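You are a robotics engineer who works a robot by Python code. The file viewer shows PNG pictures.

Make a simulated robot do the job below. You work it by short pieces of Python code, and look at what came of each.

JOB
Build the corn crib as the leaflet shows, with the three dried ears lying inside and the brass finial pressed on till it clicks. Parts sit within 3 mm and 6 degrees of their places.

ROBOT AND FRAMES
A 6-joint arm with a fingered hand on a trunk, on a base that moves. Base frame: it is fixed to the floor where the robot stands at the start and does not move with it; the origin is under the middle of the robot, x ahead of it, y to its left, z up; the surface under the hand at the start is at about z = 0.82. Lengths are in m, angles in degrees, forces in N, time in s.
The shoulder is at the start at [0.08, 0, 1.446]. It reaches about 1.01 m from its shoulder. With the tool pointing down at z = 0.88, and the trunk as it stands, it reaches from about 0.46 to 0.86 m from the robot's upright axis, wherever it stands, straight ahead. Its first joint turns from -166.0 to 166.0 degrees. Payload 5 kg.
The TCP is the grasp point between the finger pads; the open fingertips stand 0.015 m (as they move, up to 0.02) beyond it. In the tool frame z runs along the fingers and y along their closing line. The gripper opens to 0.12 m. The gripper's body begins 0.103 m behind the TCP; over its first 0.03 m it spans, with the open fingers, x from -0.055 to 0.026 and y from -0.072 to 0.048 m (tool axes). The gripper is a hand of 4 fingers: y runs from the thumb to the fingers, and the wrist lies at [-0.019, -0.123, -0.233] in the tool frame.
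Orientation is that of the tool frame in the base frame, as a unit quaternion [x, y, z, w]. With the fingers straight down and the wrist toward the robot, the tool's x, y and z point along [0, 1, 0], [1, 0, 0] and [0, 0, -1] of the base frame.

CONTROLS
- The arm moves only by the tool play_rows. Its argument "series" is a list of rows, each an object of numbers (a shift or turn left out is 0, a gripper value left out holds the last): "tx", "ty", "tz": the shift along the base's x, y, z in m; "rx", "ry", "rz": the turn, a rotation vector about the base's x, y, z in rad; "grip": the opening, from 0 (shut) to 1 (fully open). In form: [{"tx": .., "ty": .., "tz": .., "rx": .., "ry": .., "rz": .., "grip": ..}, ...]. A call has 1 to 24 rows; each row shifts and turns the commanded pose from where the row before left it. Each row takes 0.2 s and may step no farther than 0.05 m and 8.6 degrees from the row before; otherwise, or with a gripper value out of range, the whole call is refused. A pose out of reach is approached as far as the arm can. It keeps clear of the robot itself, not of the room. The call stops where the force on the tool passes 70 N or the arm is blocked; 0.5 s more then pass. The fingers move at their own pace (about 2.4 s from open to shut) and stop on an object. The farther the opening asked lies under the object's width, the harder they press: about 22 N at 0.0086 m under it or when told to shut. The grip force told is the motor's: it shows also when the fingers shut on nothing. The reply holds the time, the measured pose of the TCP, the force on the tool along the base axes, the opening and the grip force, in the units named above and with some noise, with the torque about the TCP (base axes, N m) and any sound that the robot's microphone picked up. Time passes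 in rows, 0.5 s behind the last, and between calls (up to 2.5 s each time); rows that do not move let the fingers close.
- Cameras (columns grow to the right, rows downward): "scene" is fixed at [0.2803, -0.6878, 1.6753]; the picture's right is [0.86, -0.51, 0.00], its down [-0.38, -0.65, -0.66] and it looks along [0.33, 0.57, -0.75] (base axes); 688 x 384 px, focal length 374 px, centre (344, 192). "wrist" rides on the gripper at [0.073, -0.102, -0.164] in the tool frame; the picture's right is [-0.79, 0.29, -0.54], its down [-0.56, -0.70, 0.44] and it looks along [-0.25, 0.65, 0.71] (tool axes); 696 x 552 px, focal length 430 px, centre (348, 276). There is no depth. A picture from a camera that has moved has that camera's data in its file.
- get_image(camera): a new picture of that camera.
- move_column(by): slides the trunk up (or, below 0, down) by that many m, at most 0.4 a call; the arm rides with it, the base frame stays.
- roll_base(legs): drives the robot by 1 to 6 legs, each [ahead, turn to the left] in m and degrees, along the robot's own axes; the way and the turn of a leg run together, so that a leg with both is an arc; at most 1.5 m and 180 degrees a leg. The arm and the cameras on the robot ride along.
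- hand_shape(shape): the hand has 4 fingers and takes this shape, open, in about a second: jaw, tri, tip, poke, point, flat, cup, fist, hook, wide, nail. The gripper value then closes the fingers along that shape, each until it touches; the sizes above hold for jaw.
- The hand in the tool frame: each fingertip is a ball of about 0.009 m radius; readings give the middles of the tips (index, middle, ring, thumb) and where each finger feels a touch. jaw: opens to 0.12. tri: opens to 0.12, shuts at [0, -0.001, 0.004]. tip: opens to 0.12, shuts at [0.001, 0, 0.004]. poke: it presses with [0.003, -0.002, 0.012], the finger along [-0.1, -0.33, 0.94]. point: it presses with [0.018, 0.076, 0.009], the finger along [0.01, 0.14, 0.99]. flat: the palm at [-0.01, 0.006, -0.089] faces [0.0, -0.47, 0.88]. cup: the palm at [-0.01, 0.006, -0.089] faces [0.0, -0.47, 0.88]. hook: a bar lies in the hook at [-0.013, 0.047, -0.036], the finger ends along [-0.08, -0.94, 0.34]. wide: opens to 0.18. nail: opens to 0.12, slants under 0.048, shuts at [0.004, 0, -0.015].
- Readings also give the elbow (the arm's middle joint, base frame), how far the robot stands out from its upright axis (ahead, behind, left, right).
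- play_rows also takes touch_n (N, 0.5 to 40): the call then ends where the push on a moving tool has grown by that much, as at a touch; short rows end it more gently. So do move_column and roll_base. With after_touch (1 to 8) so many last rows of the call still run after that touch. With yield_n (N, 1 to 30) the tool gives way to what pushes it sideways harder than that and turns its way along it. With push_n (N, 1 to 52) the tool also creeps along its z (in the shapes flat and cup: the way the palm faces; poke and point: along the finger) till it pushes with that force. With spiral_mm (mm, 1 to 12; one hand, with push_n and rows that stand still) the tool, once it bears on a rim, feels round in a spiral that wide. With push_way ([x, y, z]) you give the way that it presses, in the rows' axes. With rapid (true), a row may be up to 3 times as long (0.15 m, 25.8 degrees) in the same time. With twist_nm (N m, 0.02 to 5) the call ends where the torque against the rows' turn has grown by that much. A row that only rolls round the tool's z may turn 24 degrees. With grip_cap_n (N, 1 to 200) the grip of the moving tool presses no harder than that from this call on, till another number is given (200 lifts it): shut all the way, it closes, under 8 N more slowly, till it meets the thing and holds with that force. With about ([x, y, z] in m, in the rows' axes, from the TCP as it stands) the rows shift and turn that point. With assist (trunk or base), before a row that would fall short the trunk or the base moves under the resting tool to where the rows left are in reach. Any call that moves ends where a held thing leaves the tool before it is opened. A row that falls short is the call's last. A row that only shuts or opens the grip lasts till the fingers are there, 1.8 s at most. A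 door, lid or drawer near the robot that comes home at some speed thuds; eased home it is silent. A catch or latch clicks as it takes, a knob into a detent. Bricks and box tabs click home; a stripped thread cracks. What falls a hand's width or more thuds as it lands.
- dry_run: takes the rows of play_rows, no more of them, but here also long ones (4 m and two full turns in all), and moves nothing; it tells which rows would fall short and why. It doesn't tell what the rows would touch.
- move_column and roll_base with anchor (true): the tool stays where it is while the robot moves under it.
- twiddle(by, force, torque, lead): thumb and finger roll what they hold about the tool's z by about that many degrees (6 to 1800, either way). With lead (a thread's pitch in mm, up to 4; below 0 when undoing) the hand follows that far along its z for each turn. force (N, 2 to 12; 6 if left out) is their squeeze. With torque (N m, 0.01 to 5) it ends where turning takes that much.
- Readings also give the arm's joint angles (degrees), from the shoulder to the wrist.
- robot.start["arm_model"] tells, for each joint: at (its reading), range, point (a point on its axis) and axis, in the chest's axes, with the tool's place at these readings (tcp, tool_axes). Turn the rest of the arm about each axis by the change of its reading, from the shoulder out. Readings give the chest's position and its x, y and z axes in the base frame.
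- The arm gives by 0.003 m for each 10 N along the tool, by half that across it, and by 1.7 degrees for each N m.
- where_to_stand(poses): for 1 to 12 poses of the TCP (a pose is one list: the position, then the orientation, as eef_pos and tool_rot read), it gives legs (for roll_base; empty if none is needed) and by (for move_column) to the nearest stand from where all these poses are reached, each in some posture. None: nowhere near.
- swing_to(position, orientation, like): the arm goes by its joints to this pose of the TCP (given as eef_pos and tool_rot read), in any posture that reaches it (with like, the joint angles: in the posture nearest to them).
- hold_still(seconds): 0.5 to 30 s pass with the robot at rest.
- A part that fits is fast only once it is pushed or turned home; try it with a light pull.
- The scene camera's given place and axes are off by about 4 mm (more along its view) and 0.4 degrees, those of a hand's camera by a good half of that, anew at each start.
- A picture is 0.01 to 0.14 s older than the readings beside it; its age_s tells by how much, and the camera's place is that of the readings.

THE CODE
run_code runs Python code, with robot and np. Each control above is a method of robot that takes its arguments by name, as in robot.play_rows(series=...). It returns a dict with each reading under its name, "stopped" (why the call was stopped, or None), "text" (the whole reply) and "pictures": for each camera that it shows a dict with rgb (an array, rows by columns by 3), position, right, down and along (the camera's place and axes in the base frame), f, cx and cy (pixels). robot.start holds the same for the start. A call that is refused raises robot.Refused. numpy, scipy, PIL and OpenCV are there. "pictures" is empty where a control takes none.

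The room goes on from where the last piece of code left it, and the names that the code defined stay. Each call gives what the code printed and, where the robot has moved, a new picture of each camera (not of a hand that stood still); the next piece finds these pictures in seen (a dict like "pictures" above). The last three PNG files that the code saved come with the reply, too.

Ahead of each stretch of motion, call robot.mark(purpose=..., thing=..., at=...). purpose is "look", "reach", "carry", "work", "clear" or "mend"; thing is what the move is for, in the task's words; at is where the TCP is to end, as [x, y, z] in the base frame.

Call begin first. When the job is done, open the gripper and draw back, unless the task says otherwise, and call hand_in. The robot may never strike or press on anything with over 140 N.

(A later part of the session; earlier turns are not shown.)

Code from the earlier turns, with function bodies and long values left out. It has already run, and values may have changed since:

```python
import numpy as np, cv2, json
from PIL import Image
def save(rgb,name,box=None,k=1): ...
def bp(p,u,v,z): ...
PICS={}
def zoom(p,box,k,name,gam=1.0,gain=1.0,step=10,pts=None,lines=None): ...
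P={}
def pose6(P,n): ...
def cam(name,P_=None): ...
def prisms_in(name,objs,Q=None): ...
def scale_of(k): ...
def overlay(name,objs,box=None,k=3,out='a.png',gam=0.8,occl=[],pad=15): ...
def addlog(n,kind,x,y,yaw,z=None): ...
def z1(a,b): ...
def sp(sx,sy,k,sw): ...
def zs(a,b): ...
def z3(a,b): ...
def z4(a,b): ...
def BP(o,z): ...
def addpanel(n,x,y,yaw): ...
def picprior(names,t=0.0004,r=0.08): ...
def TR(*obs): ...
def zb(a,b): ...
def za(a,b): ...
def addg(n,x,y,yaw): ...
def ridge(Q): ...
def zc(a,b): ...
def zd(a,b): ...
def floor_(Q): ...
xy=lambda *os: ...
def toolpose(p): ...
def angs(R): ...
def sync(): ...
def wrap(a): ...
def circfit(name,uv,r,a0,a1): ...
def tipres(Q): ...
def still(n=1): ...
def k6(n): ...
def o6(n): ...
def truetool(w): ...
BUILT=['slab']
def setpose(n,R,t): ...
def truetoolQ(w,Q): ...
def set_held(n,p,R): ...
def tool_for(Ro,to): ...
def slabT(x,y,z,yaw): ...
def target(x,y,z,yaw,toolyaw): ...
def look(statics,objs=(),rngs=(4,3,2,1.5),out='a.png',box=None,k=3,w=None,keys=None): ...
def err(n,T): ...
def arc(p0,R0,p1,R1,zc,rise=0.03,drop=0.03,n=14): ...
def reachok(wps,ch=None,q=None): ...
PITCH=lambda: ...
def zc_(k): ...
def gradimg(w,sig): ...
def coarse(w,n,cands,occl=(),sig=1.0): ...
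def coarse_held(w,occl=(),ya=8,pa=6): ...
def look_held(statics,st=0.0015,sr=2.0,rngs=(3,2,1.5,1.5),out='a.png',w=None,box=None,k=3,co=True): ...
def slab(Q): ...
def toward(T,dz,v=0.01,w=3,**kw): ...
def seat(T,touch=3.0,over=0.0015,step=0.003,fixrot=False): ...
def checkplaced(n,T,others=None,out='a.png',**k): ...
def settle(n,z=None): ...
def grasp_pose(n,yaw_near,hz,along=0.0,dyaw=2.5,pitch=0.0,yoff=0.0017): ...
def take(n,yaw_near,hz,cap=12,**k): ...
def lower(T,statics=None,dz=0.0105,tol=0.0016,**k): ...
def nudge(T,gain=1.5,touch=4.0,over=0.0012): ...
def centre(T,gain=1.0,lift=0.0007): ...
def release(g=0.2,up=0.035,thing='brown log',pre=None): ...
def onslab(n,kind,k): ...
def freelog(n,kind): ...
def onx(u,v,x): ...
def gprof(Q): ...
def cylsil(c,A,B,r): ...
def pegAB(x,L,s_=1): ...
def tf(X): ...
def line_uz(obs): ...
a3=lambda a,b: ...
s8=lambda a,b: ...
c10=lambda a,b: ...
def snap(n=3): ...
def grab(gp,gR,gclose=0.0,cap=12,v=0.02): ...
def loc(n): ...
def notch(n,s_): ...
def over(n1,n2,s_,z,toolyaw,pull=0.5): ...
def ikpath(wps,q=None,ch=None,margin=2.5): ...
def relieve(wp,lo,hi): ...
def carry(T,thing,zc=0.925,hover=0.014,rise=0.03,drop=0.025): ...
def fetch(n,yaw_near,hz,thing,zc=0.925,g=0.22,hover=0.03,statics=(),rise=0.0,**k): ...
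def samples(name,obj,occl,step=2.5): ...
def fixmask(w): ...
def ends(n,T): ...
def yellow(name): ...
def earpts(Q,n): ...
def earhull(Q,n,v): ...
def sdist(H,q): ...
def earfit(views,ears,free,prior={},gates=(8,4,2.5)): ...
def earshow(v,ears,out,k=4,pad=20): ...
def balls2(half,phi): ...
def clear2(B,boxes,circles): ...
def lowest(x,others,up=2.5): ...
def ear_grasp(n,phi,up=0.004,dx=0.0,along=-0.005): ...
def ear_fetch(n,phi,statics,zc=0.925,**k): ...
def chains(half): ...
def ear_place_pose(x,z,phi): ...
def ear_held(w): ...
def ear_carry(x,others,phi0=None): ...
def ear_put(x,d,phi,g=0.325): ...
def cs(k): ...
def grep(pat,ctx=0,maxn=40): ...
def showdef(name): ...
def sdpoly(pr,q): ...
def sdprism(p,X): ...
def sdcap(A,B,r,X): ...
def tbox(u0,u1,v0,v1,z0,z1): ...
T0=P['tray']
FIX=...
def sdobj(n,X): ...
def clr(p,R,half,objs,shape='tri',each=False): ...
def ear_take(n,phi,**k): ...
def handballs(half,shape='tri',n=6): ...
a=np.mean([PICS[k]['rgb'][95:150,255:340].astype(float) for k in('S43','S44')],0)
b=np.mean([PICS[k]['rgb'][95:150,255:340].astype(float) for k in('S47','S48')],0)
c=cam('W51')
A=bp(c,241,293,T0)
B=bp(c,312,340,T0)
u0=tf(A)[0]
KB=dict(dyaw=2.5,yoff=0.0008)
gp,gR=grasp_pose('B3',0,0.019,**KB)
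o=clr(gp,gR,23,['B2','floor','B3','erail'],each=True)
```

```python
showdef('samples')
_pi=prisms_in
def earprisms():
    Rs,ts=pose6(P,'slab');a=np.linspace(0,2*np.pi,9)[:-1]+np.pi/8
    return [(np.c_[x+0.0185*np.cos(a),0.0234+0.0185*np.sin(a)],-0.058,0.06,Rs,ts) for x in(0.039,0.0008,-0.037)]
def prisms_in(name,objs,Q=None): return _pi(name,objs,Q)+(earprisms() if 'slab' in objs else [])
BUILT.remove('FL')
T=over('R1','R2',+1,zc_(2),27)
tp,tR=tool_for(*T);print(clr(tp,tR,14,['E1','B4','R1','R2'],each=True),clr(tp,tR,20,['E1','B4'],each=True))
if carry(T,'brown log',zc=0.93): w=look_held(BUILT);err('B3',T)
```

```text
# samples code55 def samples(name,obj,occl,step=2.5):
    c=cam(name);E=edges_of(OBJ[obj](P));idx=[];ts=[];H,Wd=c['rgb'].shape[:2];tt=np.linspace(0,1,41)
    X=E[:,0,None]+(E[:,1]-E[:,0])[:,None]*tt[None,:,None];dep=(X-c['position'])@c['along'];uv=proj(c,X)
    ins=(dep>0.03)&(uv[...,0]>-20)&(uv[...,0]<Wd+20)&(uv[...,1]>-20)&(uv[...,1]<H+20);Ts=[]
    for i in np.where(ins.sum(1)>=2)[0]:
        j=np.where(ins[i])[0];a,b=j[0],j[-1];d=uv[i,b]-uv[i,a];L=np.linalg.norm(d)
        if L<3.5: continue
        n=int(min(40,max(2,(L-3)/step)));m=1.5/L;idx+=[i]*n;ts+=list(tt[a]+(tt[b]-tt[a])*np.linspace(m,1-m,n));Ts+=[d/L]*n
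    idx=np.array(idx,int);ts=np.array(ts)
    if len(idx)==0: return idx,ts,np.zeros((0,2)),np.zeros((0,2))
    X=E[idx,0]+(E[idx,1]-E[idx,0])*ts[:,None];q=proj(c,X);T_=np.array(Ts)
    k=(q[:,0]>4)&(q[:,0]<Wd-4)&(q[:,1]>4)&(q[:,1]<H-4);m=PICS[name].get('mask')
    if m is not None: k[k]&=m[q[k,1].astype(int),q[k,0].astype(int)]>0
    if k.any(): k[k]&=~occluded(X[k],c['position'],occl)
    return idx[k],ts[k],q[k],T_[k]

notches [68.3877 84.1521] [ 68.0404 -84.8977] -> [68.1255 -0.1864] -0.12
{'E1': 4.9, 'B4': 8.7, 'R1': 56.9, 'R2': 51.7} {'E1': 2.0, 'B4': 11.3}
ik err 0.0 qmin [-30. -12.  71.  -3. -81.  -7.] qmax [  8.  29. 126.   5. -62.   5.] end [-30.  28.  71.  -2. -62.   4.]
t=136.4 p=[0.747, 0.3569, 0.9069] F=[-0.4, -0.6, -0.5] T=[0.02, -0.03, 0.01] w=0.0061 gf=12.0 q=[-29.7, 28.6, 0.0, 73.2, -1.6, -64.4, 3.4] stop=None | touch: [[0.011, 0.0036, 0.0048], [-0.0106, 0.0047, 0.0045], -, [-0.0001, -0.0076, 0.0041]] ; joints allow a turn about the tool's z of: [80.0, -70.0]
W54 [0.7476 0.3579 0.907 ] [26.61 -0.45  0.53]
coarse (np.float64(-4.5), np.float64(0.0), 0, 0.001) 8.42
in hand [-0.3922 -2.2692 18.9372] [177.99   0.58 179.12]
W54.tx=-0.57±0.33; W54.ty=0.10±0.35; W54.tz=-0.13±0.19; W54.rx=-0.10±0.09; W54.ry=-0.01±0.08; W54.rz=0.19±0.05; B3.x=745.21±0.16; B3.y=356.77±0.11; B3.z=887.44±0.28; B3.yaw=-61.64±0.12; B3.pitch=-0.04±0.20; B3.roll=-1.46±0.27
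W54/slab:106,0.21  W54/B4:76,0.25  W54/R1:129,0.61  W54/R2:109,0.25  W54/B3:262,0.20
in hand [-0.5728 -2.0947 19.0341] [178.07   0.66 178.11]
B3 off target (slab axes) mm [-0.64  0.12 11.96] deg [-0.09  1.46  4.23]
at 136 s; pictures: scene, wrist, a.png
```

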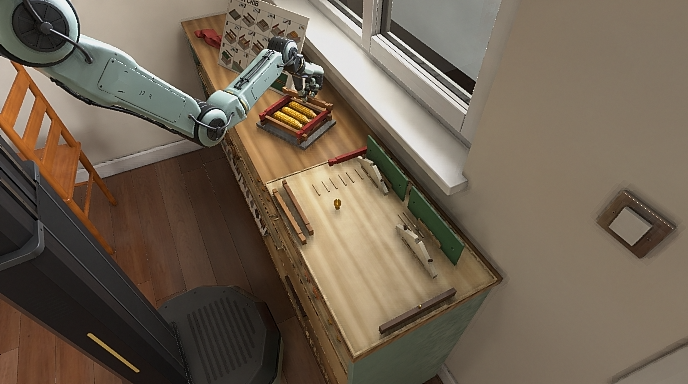

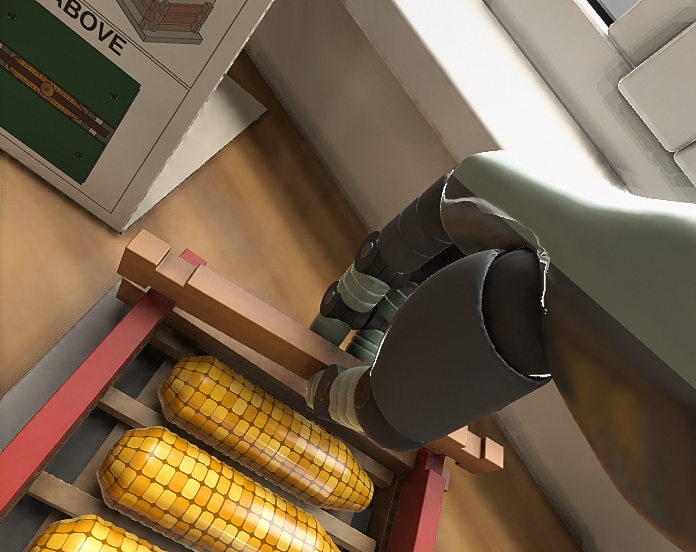

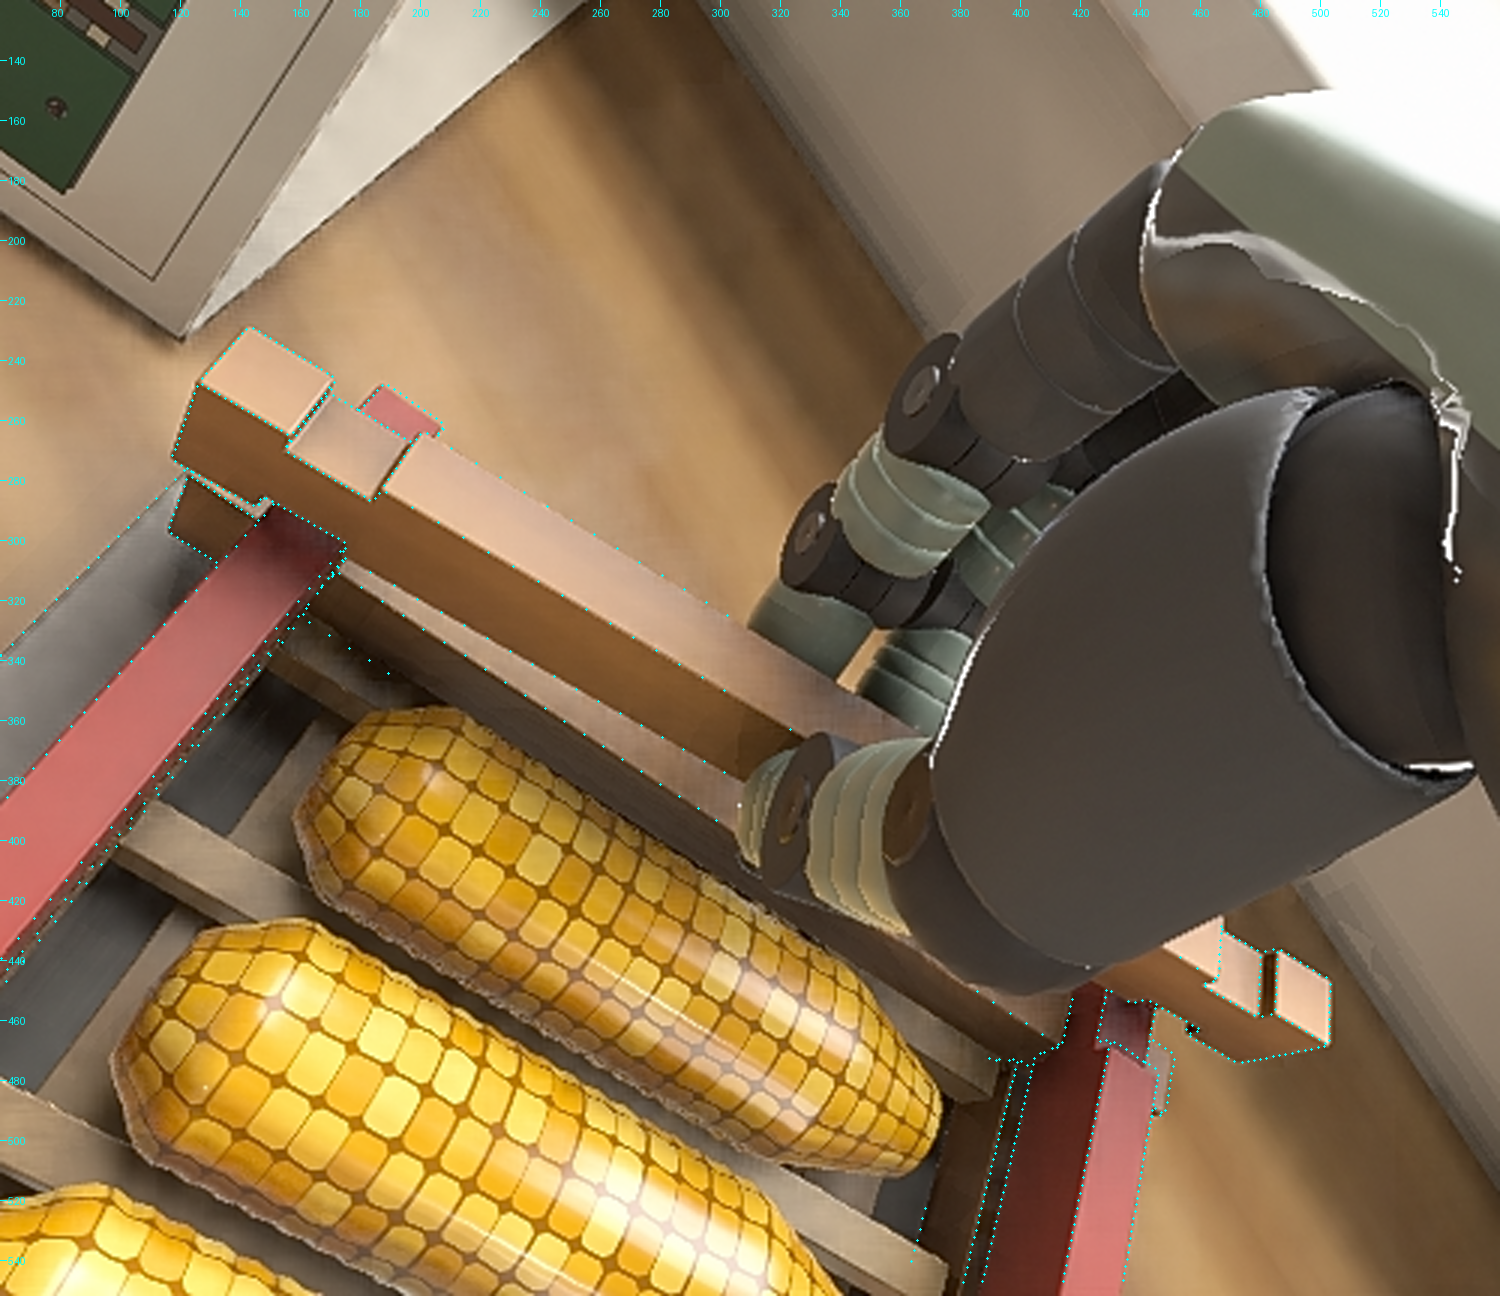

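```python
w=lower(T)
```

```text
t=137.3 p=[0.7493, 0.3563, 0.9044] F=[0.2, 0.6, -0.7] T=[0.04, 0.03, -0.01] w=0.0061 gf=12.1 q=[-30.4, 27.4, 0.0, 74.4, -4.9, -63.2, 8.9] stop=None | touch: [[0.0114, 0.0034, 0.005], [-0.011, 0.0046, 0.0048], -, [-0.0001, -0.0085, 0.004]] ; joints allow a turn about the tool's z of: [80.0, -80.0]
W55 [0.749  0.357  0.9052] [22.39 -1.93  0.71]
coarse (np.float64(0.0), np.float64(0.0), 0, 0) 9.02
in hand [-0.5728 -2.0947 19.0341] [178.07   0.66 178.11]
W55.tx=-0.53±0.28; W55.ty=0.50±0.35; W55.tz=-0.51±0.19; W55.rx=-0.00±0.09; W55.ry=-0.12±0.07; W55.rz=0.10±0.05; B3.x=746.61±0.17; B3.y=356.40±0.11; B3.z=885.76±0.27; B3.yaw=-65.70±0.12; B3.pitch=0.18±0.20; B3.roll=0.05±0.26
W55/slab:100,0.18  W55/B4:85,0.33  W55/R1:135,0.49  W55/R2:113,0.28  W55/B3:262,0.19
in hand [-0.5836 -2.1498 18.9214] [178.08   0.61 178.14]
B3 off target (slab axes) mm [ 0.48 -0.79 10.28] deg [ 0.18 -0.05  0.17]
t=138.9 p=[0.7484, 0.3573, 0.8988] F=[0.5, 0.1, 0.1] T=[0.03, -0.03, 0.0] w=0.0062 gf=12.4 q=[-30.5, 27.4, 0.0, 73.3, -5.0, -62.1, 9.1] stop=stopped in row 5: the force on the tool changed by as much as was asked; the commanded pose now lies on the row's line, as far along as the tool got | touch: [[0.0111, 0.0049, 0.0048], [-0.0113, 0.0054, 0.004], -, [0.0004, -0.008, 0.0036]] ; joints allow a turn about the tool's z of: [80.0, -80.0] ; stopped in row 5: the force on the tool changed by as much as was asked; the commanded pose now lies on the row's line, as far along as the tool got
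W56 [0.7485 0.3579 0.899 ] [22.42 -1.93  0.87]
coarse (np.float64(0.0), np.float64(0.0), 0, 0) 8.93
in hand [-0.5836 -2.1498 18.9214] [178.08   0.61 178.14]
W56.tx=-0.85±0.27; W56.ty=-0.06±0.34; W56.tz=0.07±0.18; W56.rx=-0.04±0.09; W56.ry=-0.03±0.07; W56.rz=0.03±0.05; B3.x=746.68±0.16; B3.y=357.52±0.10; B3.z=879.46±0.27; B3.yaw=-65.76±0.12; B3.pitch=-0.06±0.19; B3.roll=0.12±0.27
W56/slab:91,0.16  W56/B4:75,0.39  W56/R1:132,0.35  W56/R2:109,0.24  W56/B3:261,0.20
in hand [-0.6324 -2.1451 18.8871] [178.16   0.89 178.21]
B3 off target (slab axes) mm [1.01 0.2  3.98] deg [-0.06 -0.12  0.11]
at 139 s; pictures: scene, wrist, b.png, a.png
```

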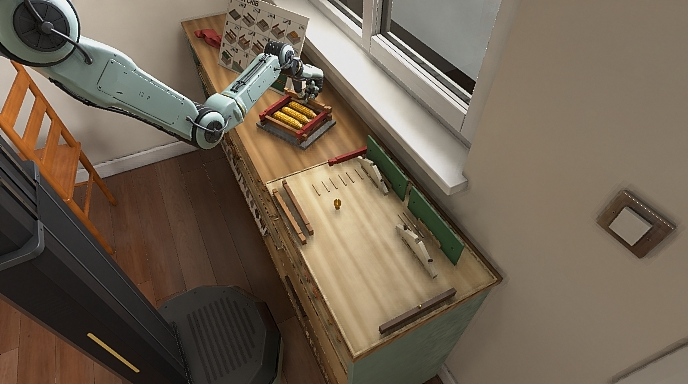

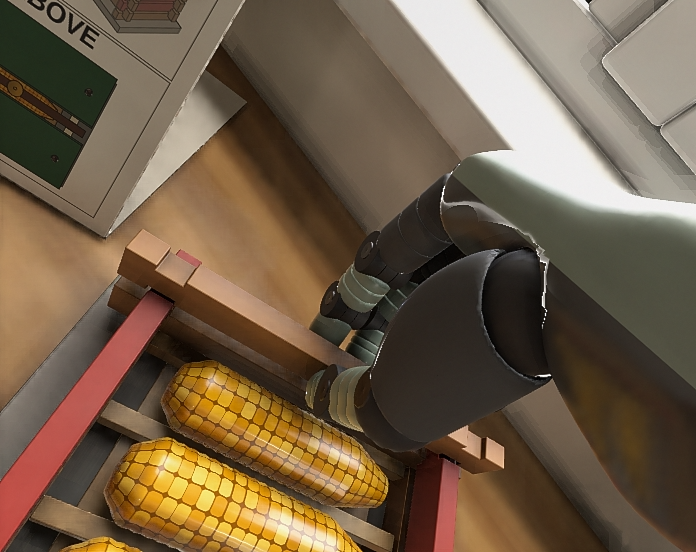

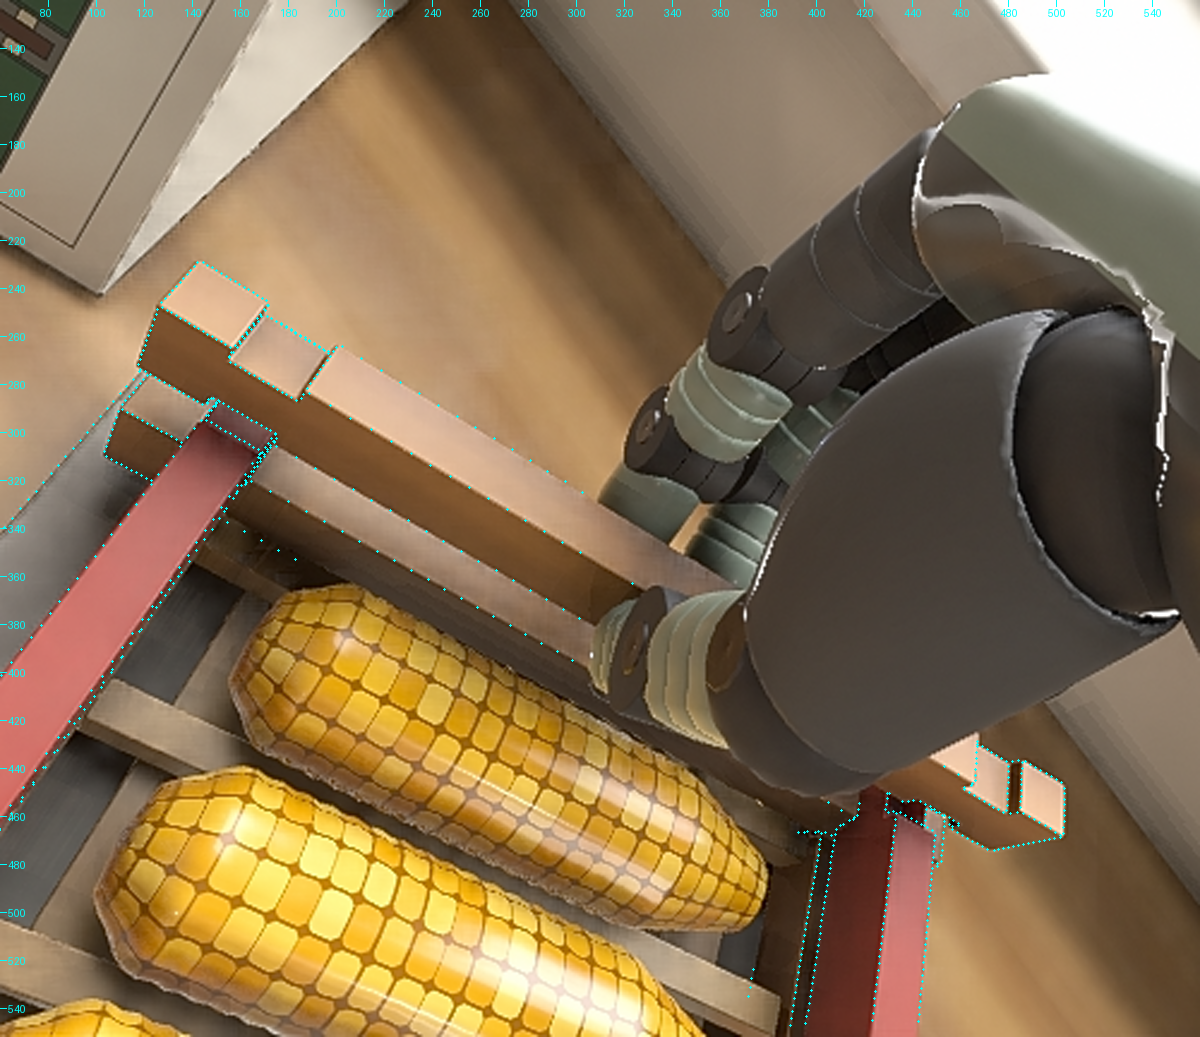

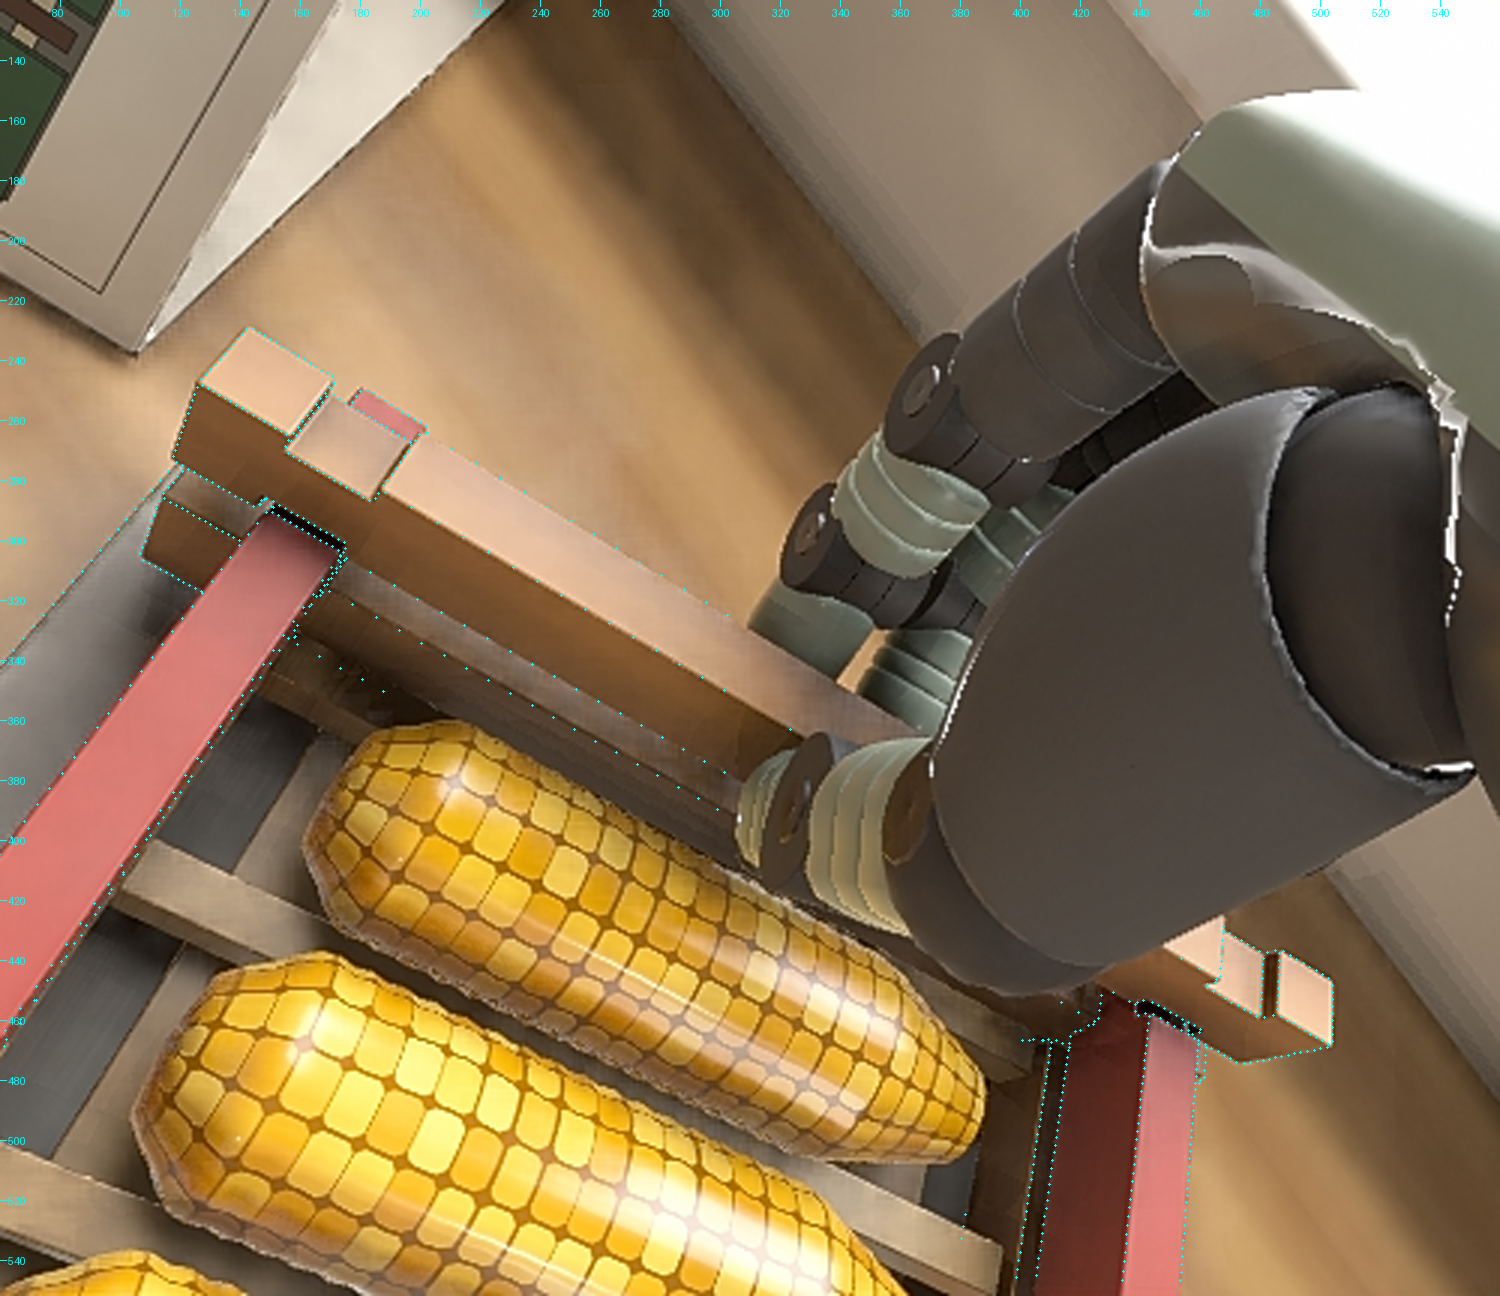

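```python
nudge(T,gain=1.15);w=look_held(BUILT);err('B3',T)
```

```text
t=140.8 p=[0.7485, 0.3569, 0.897] F=[0.2, -0.6, 0.3] T=[0.0, 0.01, 0.0] w=0.0055 gf=12.1 q=[-30.6, 27.3, 0.0, 73.1, -5.4, -61.9, 9.7] stop=stopped in row 5: the force on the tool changed by as much as was asked; the commanded pose now lies on the row's line, as far along as the tool got | touch: [[0.0113, 0.0044, 0.0046], [-0.0109, 0.0038, 0.005], -, [0.0007, -0.008, 0.0037]] ; joints allow a turn about the tool's z of: [80.0, -80.0] ; stopped in row 5: the force on the tool changed by as much as was asked; the commanded pose now lies on the row's line, as far along as the tool got
W57 [0.7483 0.357  0.8969] [22.02 -2.03  0.76]
coarse (np.float64(0.0), np.float64(1.0), 0.001, 0) 8.23
in hand [ 0.6188 -2.1451 18.896 ] [178.16  -0.11 178.24]
W57.tx=-0.63±0.27; W57.ty=-0.37±0.33; W57.tz=-0.29±0.17; W57.rx=-0.03±0.09; W57.ry=-0.08±0.07; W57.rz=0.08±0.05; B3.x=745.88±0.16; B3.y=357.87±0.11; B3.z=877.30±0.27; B3.yaw=-66.60±0.13; B3.pitch=0.69±0.20; B3.roll=-0.84±0.28
W57/slab:88,0.12  W57/B4:71,0.42  W57/R1:134,0.36  W57/R2:110,0.26  W57/B3:251,0.22
in hand [ 0.4157 -2.3374 19.3959] [178.6    0.13 177.16]
B3 off target (slab axes) mm [0.41 0.85 1.82] deg [ 0.69  0.84 -0.72]
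at 141 s; pictures: scene, wrist, a.png
```

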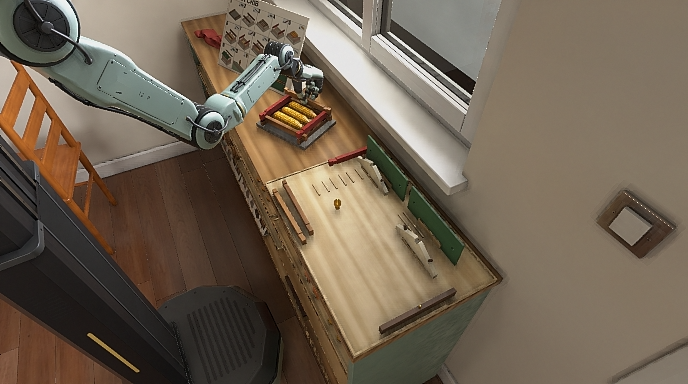

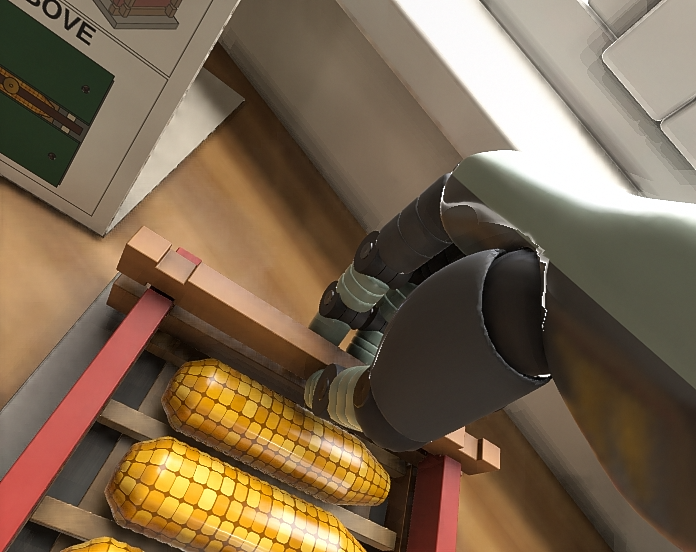

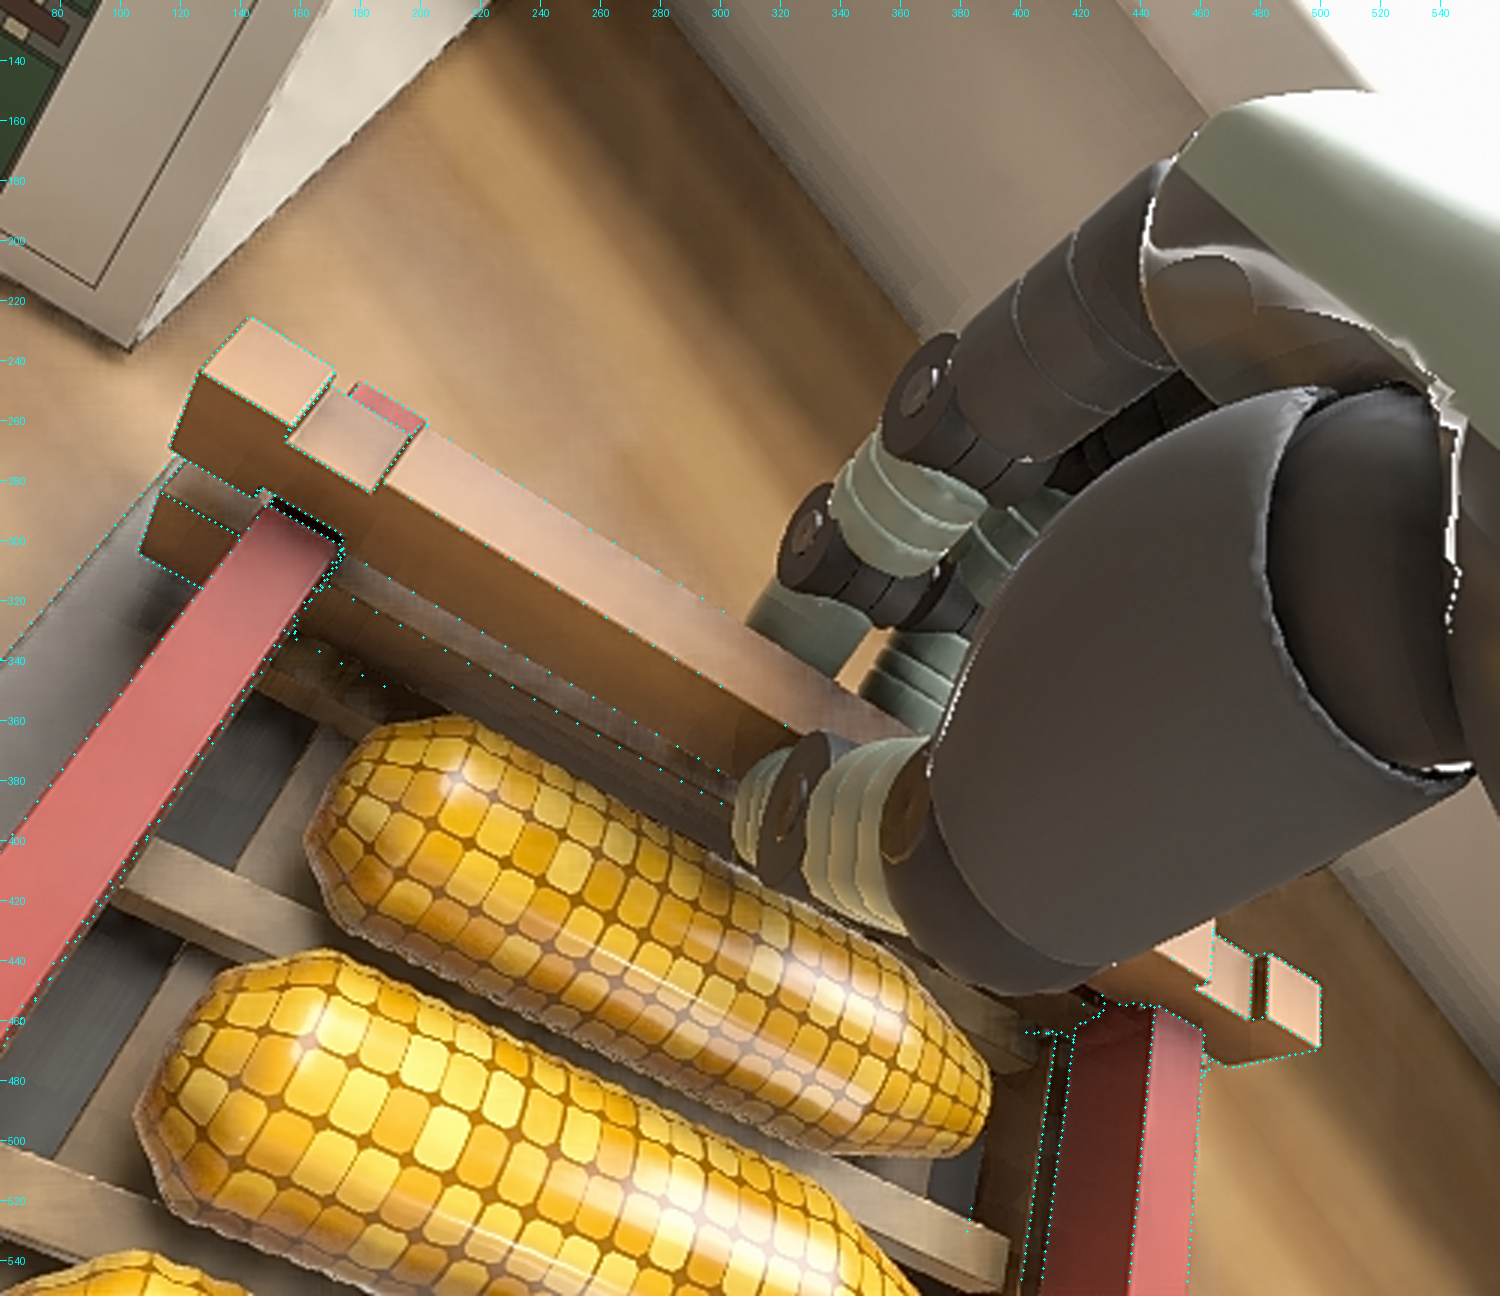

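```python
nudge(T,gain=1.4);w=look_held(BUILT);err('B3',T)
```

```text
t=142.3 p=[0.7475, 0.3567, 0.8964] F=[0.8, 0.6, 0.2] T=[0.06, 0.0, -0.02] w=0.0047 gf=12.0 q=[-30.3, 27.2, 0.0, 73.4, -4.4, -61.9, 8.3] stop=stopped in row 4: the force on the tool changed by as much as was asked; the commanded pose now lies on the row's line, as far along as the tool got | touch: [[0.0106, 0.0042, 0.0046], [-0.0109, 0.0038, 0.0044], -, [0.0007, -0.0082, 0.0037]] ; joints allow a turn about the tool's z of: [80.0, -80.0] ; stopped in row 4: the force on the tool changed by as much as was asked; the commanded pose now lies on the row's line, as far along as the tool got
W58 [0.7479 0.3568 0.897 ] [22.89 -1.99  0.9 ]
coarse (np.float64(0.5), np.float64(0.0), 0, 0) 8.77
in hand [ 0.4361 -2.3337 19.3959] [179.1    0.13 177.16]
W58.tx=-1.05±0.28; W58.ty=-0.07±0.34; W58.tz=-0.26±0.18; W58.rx=-0.09±0.09; W58.ry=0.08±0.07; W58.rz=-0.09±0.05; B3.x=745.29±0.17; B3.y=356.61±0.11; B3.z=877.36±0.28; B3.yaw=-66.01±0.13; B3.pitch=0.95±0.20; B3.roll=-0.84±0.28
W58/slab:104,0.36  W58/B4:66,0.37  W58/R1:136,0.37  W58/R2:109,0.28  W58/B3:250,0.21
in hand [ 0.1014 -2.5756 19.2758] [178.92  -0.23 177.21]
B3 off target (slab axes) mm [-0.64 -0.05  1.88] deg [ 0.95  0.83 -0.14]
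at 142 s; pictures: scene, wrist, a.png
```

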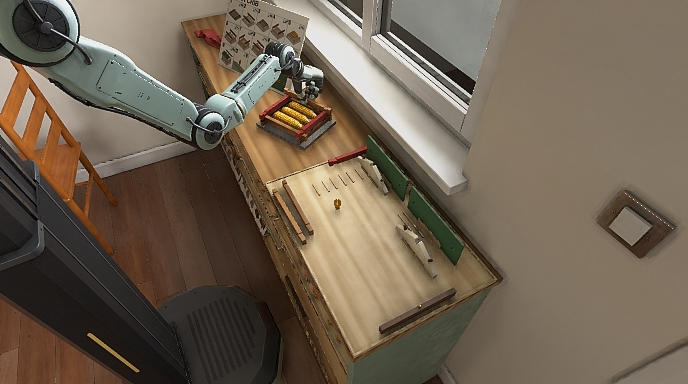

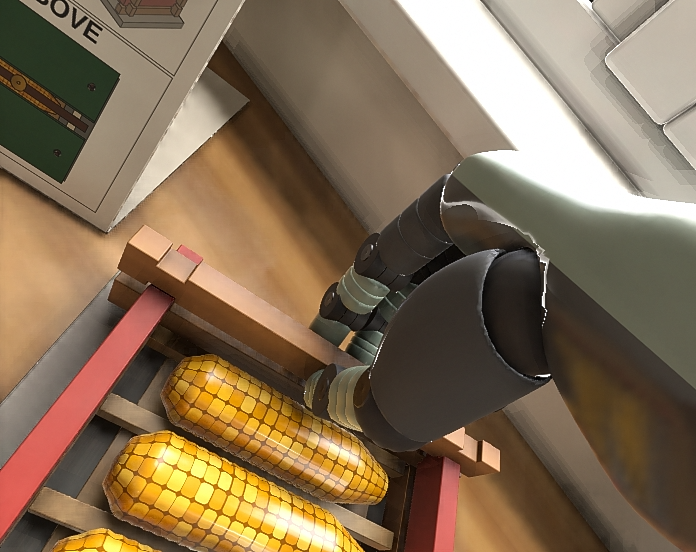

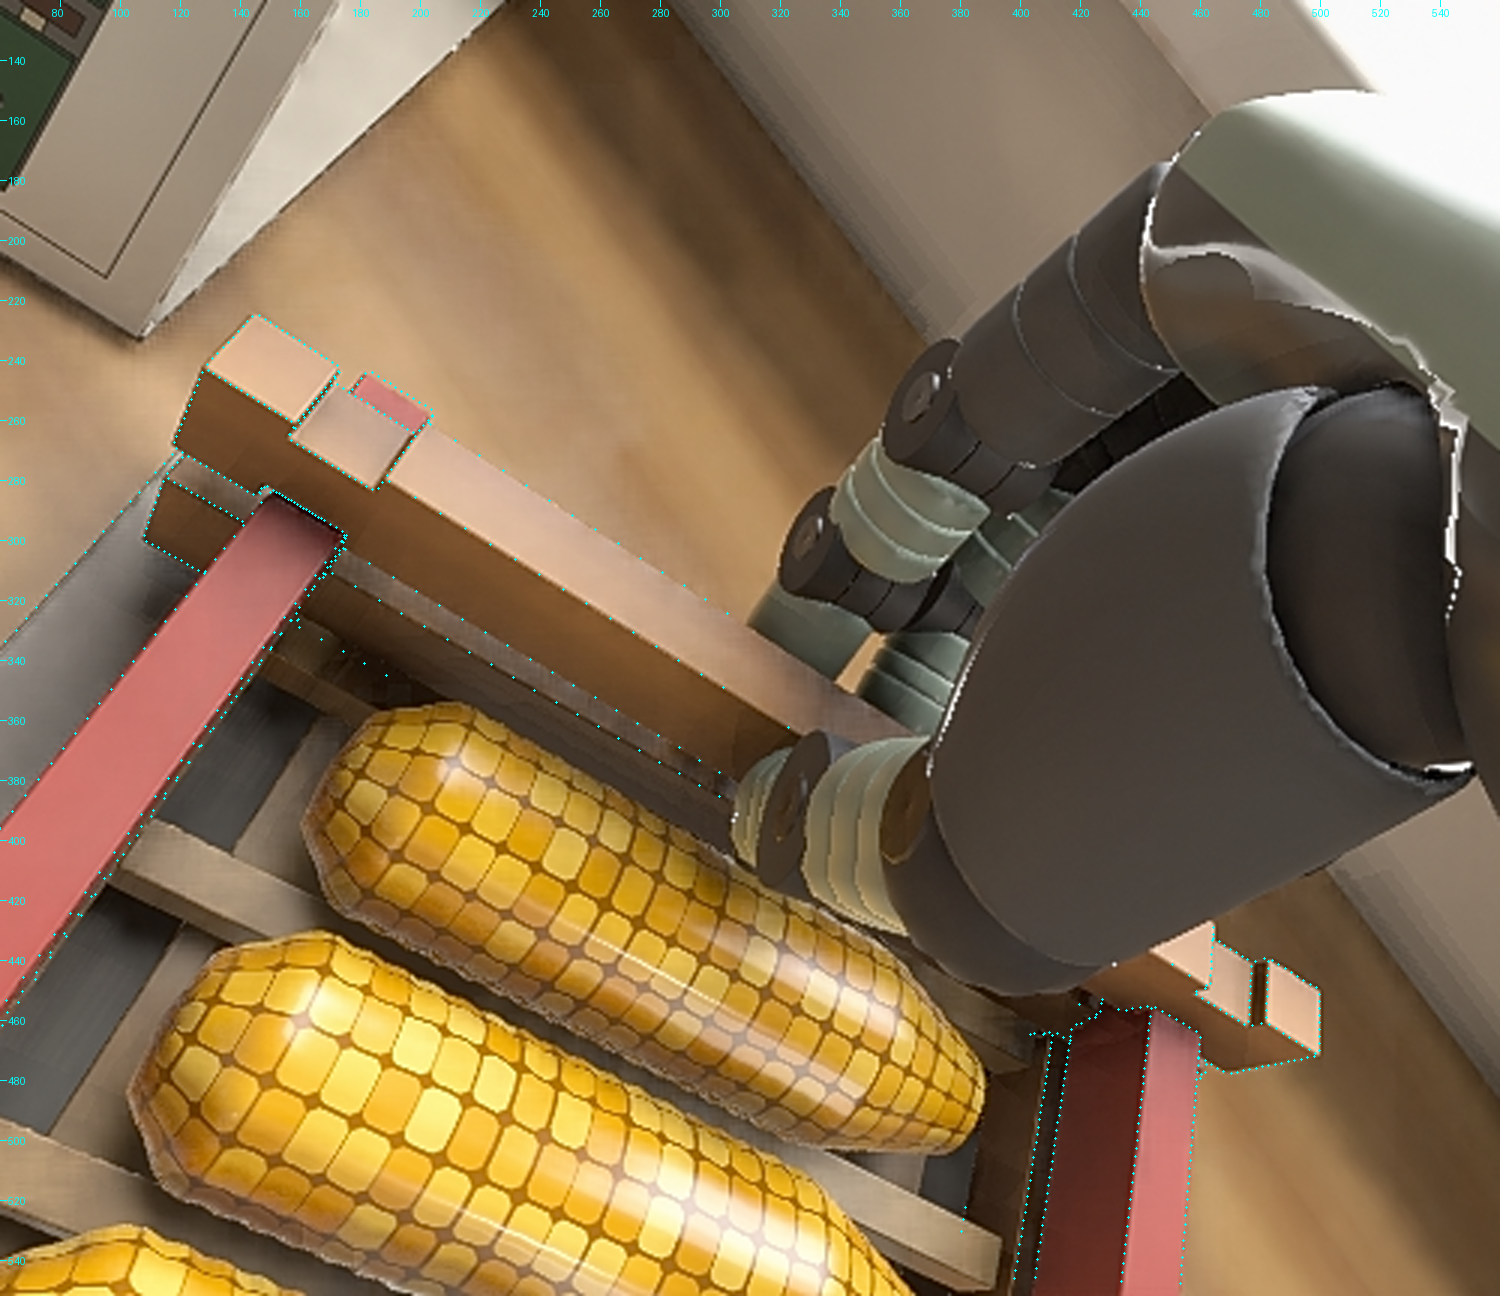

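```python
ims=[zoom(PICS[k],(115,235,215,325),6,None,step=20,gam=0.7) for k in('W56','W57','W58')]
I=Image.new('RGB',(1800,540))
for i,m in enumerate(ims): I.paste(m,(i*600,0))
I.save('a.png')
showdef('ends');showdef('notch');showdef('centre');showdef('loc')
# refit R1 in the last three views together with the slab fixed
sv=dict(P)
for k in('W55','W58'):
    pass
print(ends('B3') if 'ends' in globals() else '')
```

```text
# ends code56 def ends(n,T):
    R,t=pose6(P,n);c=P['cR'] if n[0] in 'RG' and n!='RG' else P['cB'];Rs=pose6(P,'slab')[0]
    o=[((t+s_*c*R[:,0])-(T[1]+s_*c*T[0][:,0]))@Rs*1000 for s_ in(1,-1)];print('ends',o[0].round(1),o[1].round(1));return np.array(o)

# notch code49 def notch(n,s_):
    R,t=pose6(P,n);c=P['cB'] if n[0]=='B' else P['cR'];Rs,ts=pose6(P,'slab');a=(t+R[:,0]*c-ts)@Rs;b=(t-R[:,0]*c-ts)@Rs
    k=1 if n[0]=='B' else 0
    return a if a[k]*s_>b[k]*s_ else b

# centre code34 def centre(T,gain=1.0,lift=0.0007):
    Ro,to=pose6(P,HELD['n']);a=np.degrees(Rot.from_matrix(T[0]@Ro.T).as_rotvec()[2]);d=np.r_[(T[1]-to)[:2]*gain,lift]
    return [(to+Rz(a)@(ST['p']-to)+d,Rz(a)@ST['R'])]*2

# loc code49 def loc(n): return (pose6(P,n)[1]-pose6(P,'slab')[1])@pose6(P,'slab')[0]

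Traceback (most recent call last):
  File "code87", line 10, in <module>
    print(ends('B3') if 'ends' in globals() else '')
          ~~~~^^^^^^
TypeError: ends() missing 1 required positional argument: 'T'
at 142 s; pictures: a.png
```

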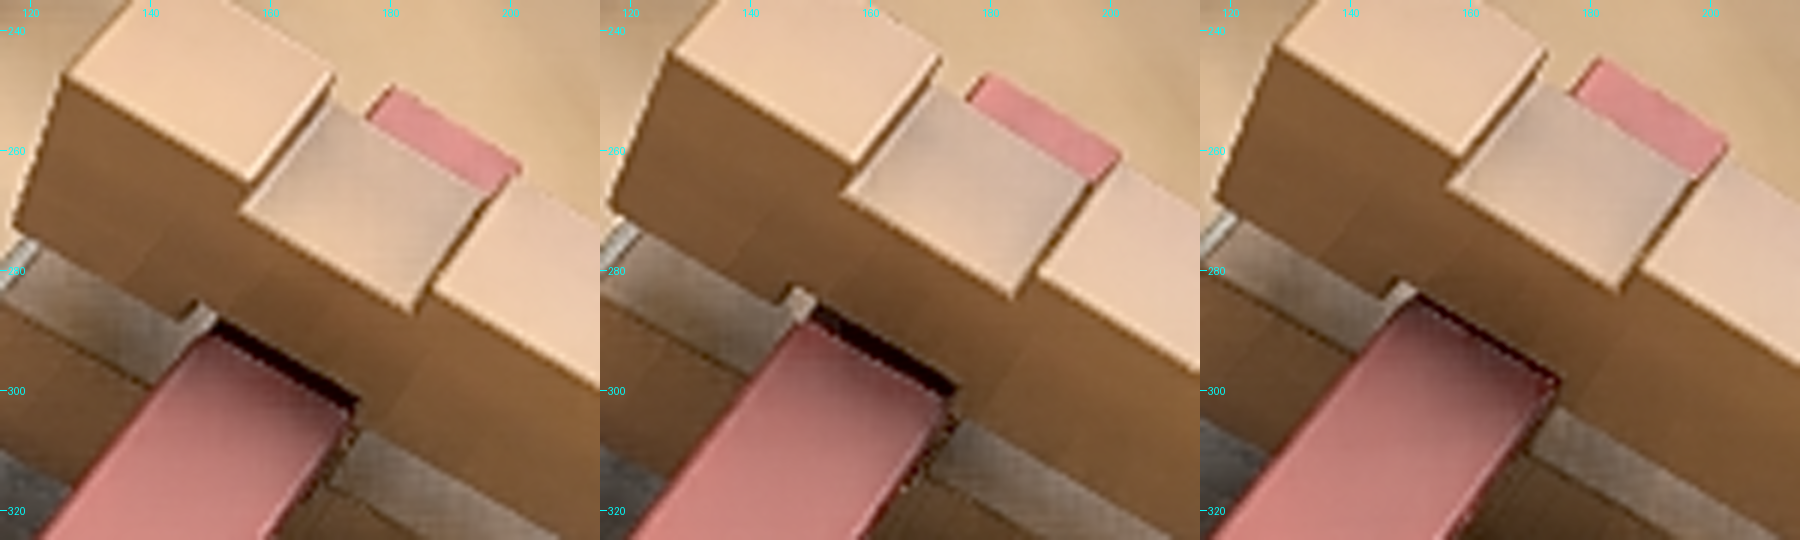

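```python
pre=centre(T,gain=0.6,lift=-0.0005)
release(g=0.17,up=0.035,thing='brown log',pre=pre);w=checkplaced('B3',T);ends('B3',T)
```

```text
t=145.1 p=[0.75, 0.3558, 0.9299] F=[-0.3, 0.5, 0.3] T=[0.02, 0.01, 0.0] w=0.0195 gf=0.2 q=[-30.2, 27.8, 0.0, 78.0, -4.3, -67.1, 7.8] stop=None | joints allow a turn about the tool's z of: [90.0, -80.0]
W59 [0.7489 0.3564 0.9304] [22.85 -1.92  0.79]
W59.tx=-1.05±0.34; W59.ty=0.59±0.39; W59.tz=0.05±0.22; W59.rx=-0.03±0.09; W59.ry=-0.04±0.08; W59.rz=-0.09±0.06; B3.x=744.39±0.25; B3.y=356.17±0.15; B3.z=875.49±0.52; B3.yaw=-65.26±0.20; B3.pitch=-0.15±0.41; B3.roll=-0.37±0.41
W59/slab:101,0.23  W59/B4:52,0.48  W59/R1:114,0.38  W59/R2:102,0.23  W59/B3:158,0.41
B3 off target (slab axes) mm [-1.63 -0.09  0.01] deg [-0.15  0.37  0.6 ]
ends [-0.7 -0.1  0.2] [-2.5 -0.1 -0.2]
at 145 s; pictures: scene, wrist, a.png
```

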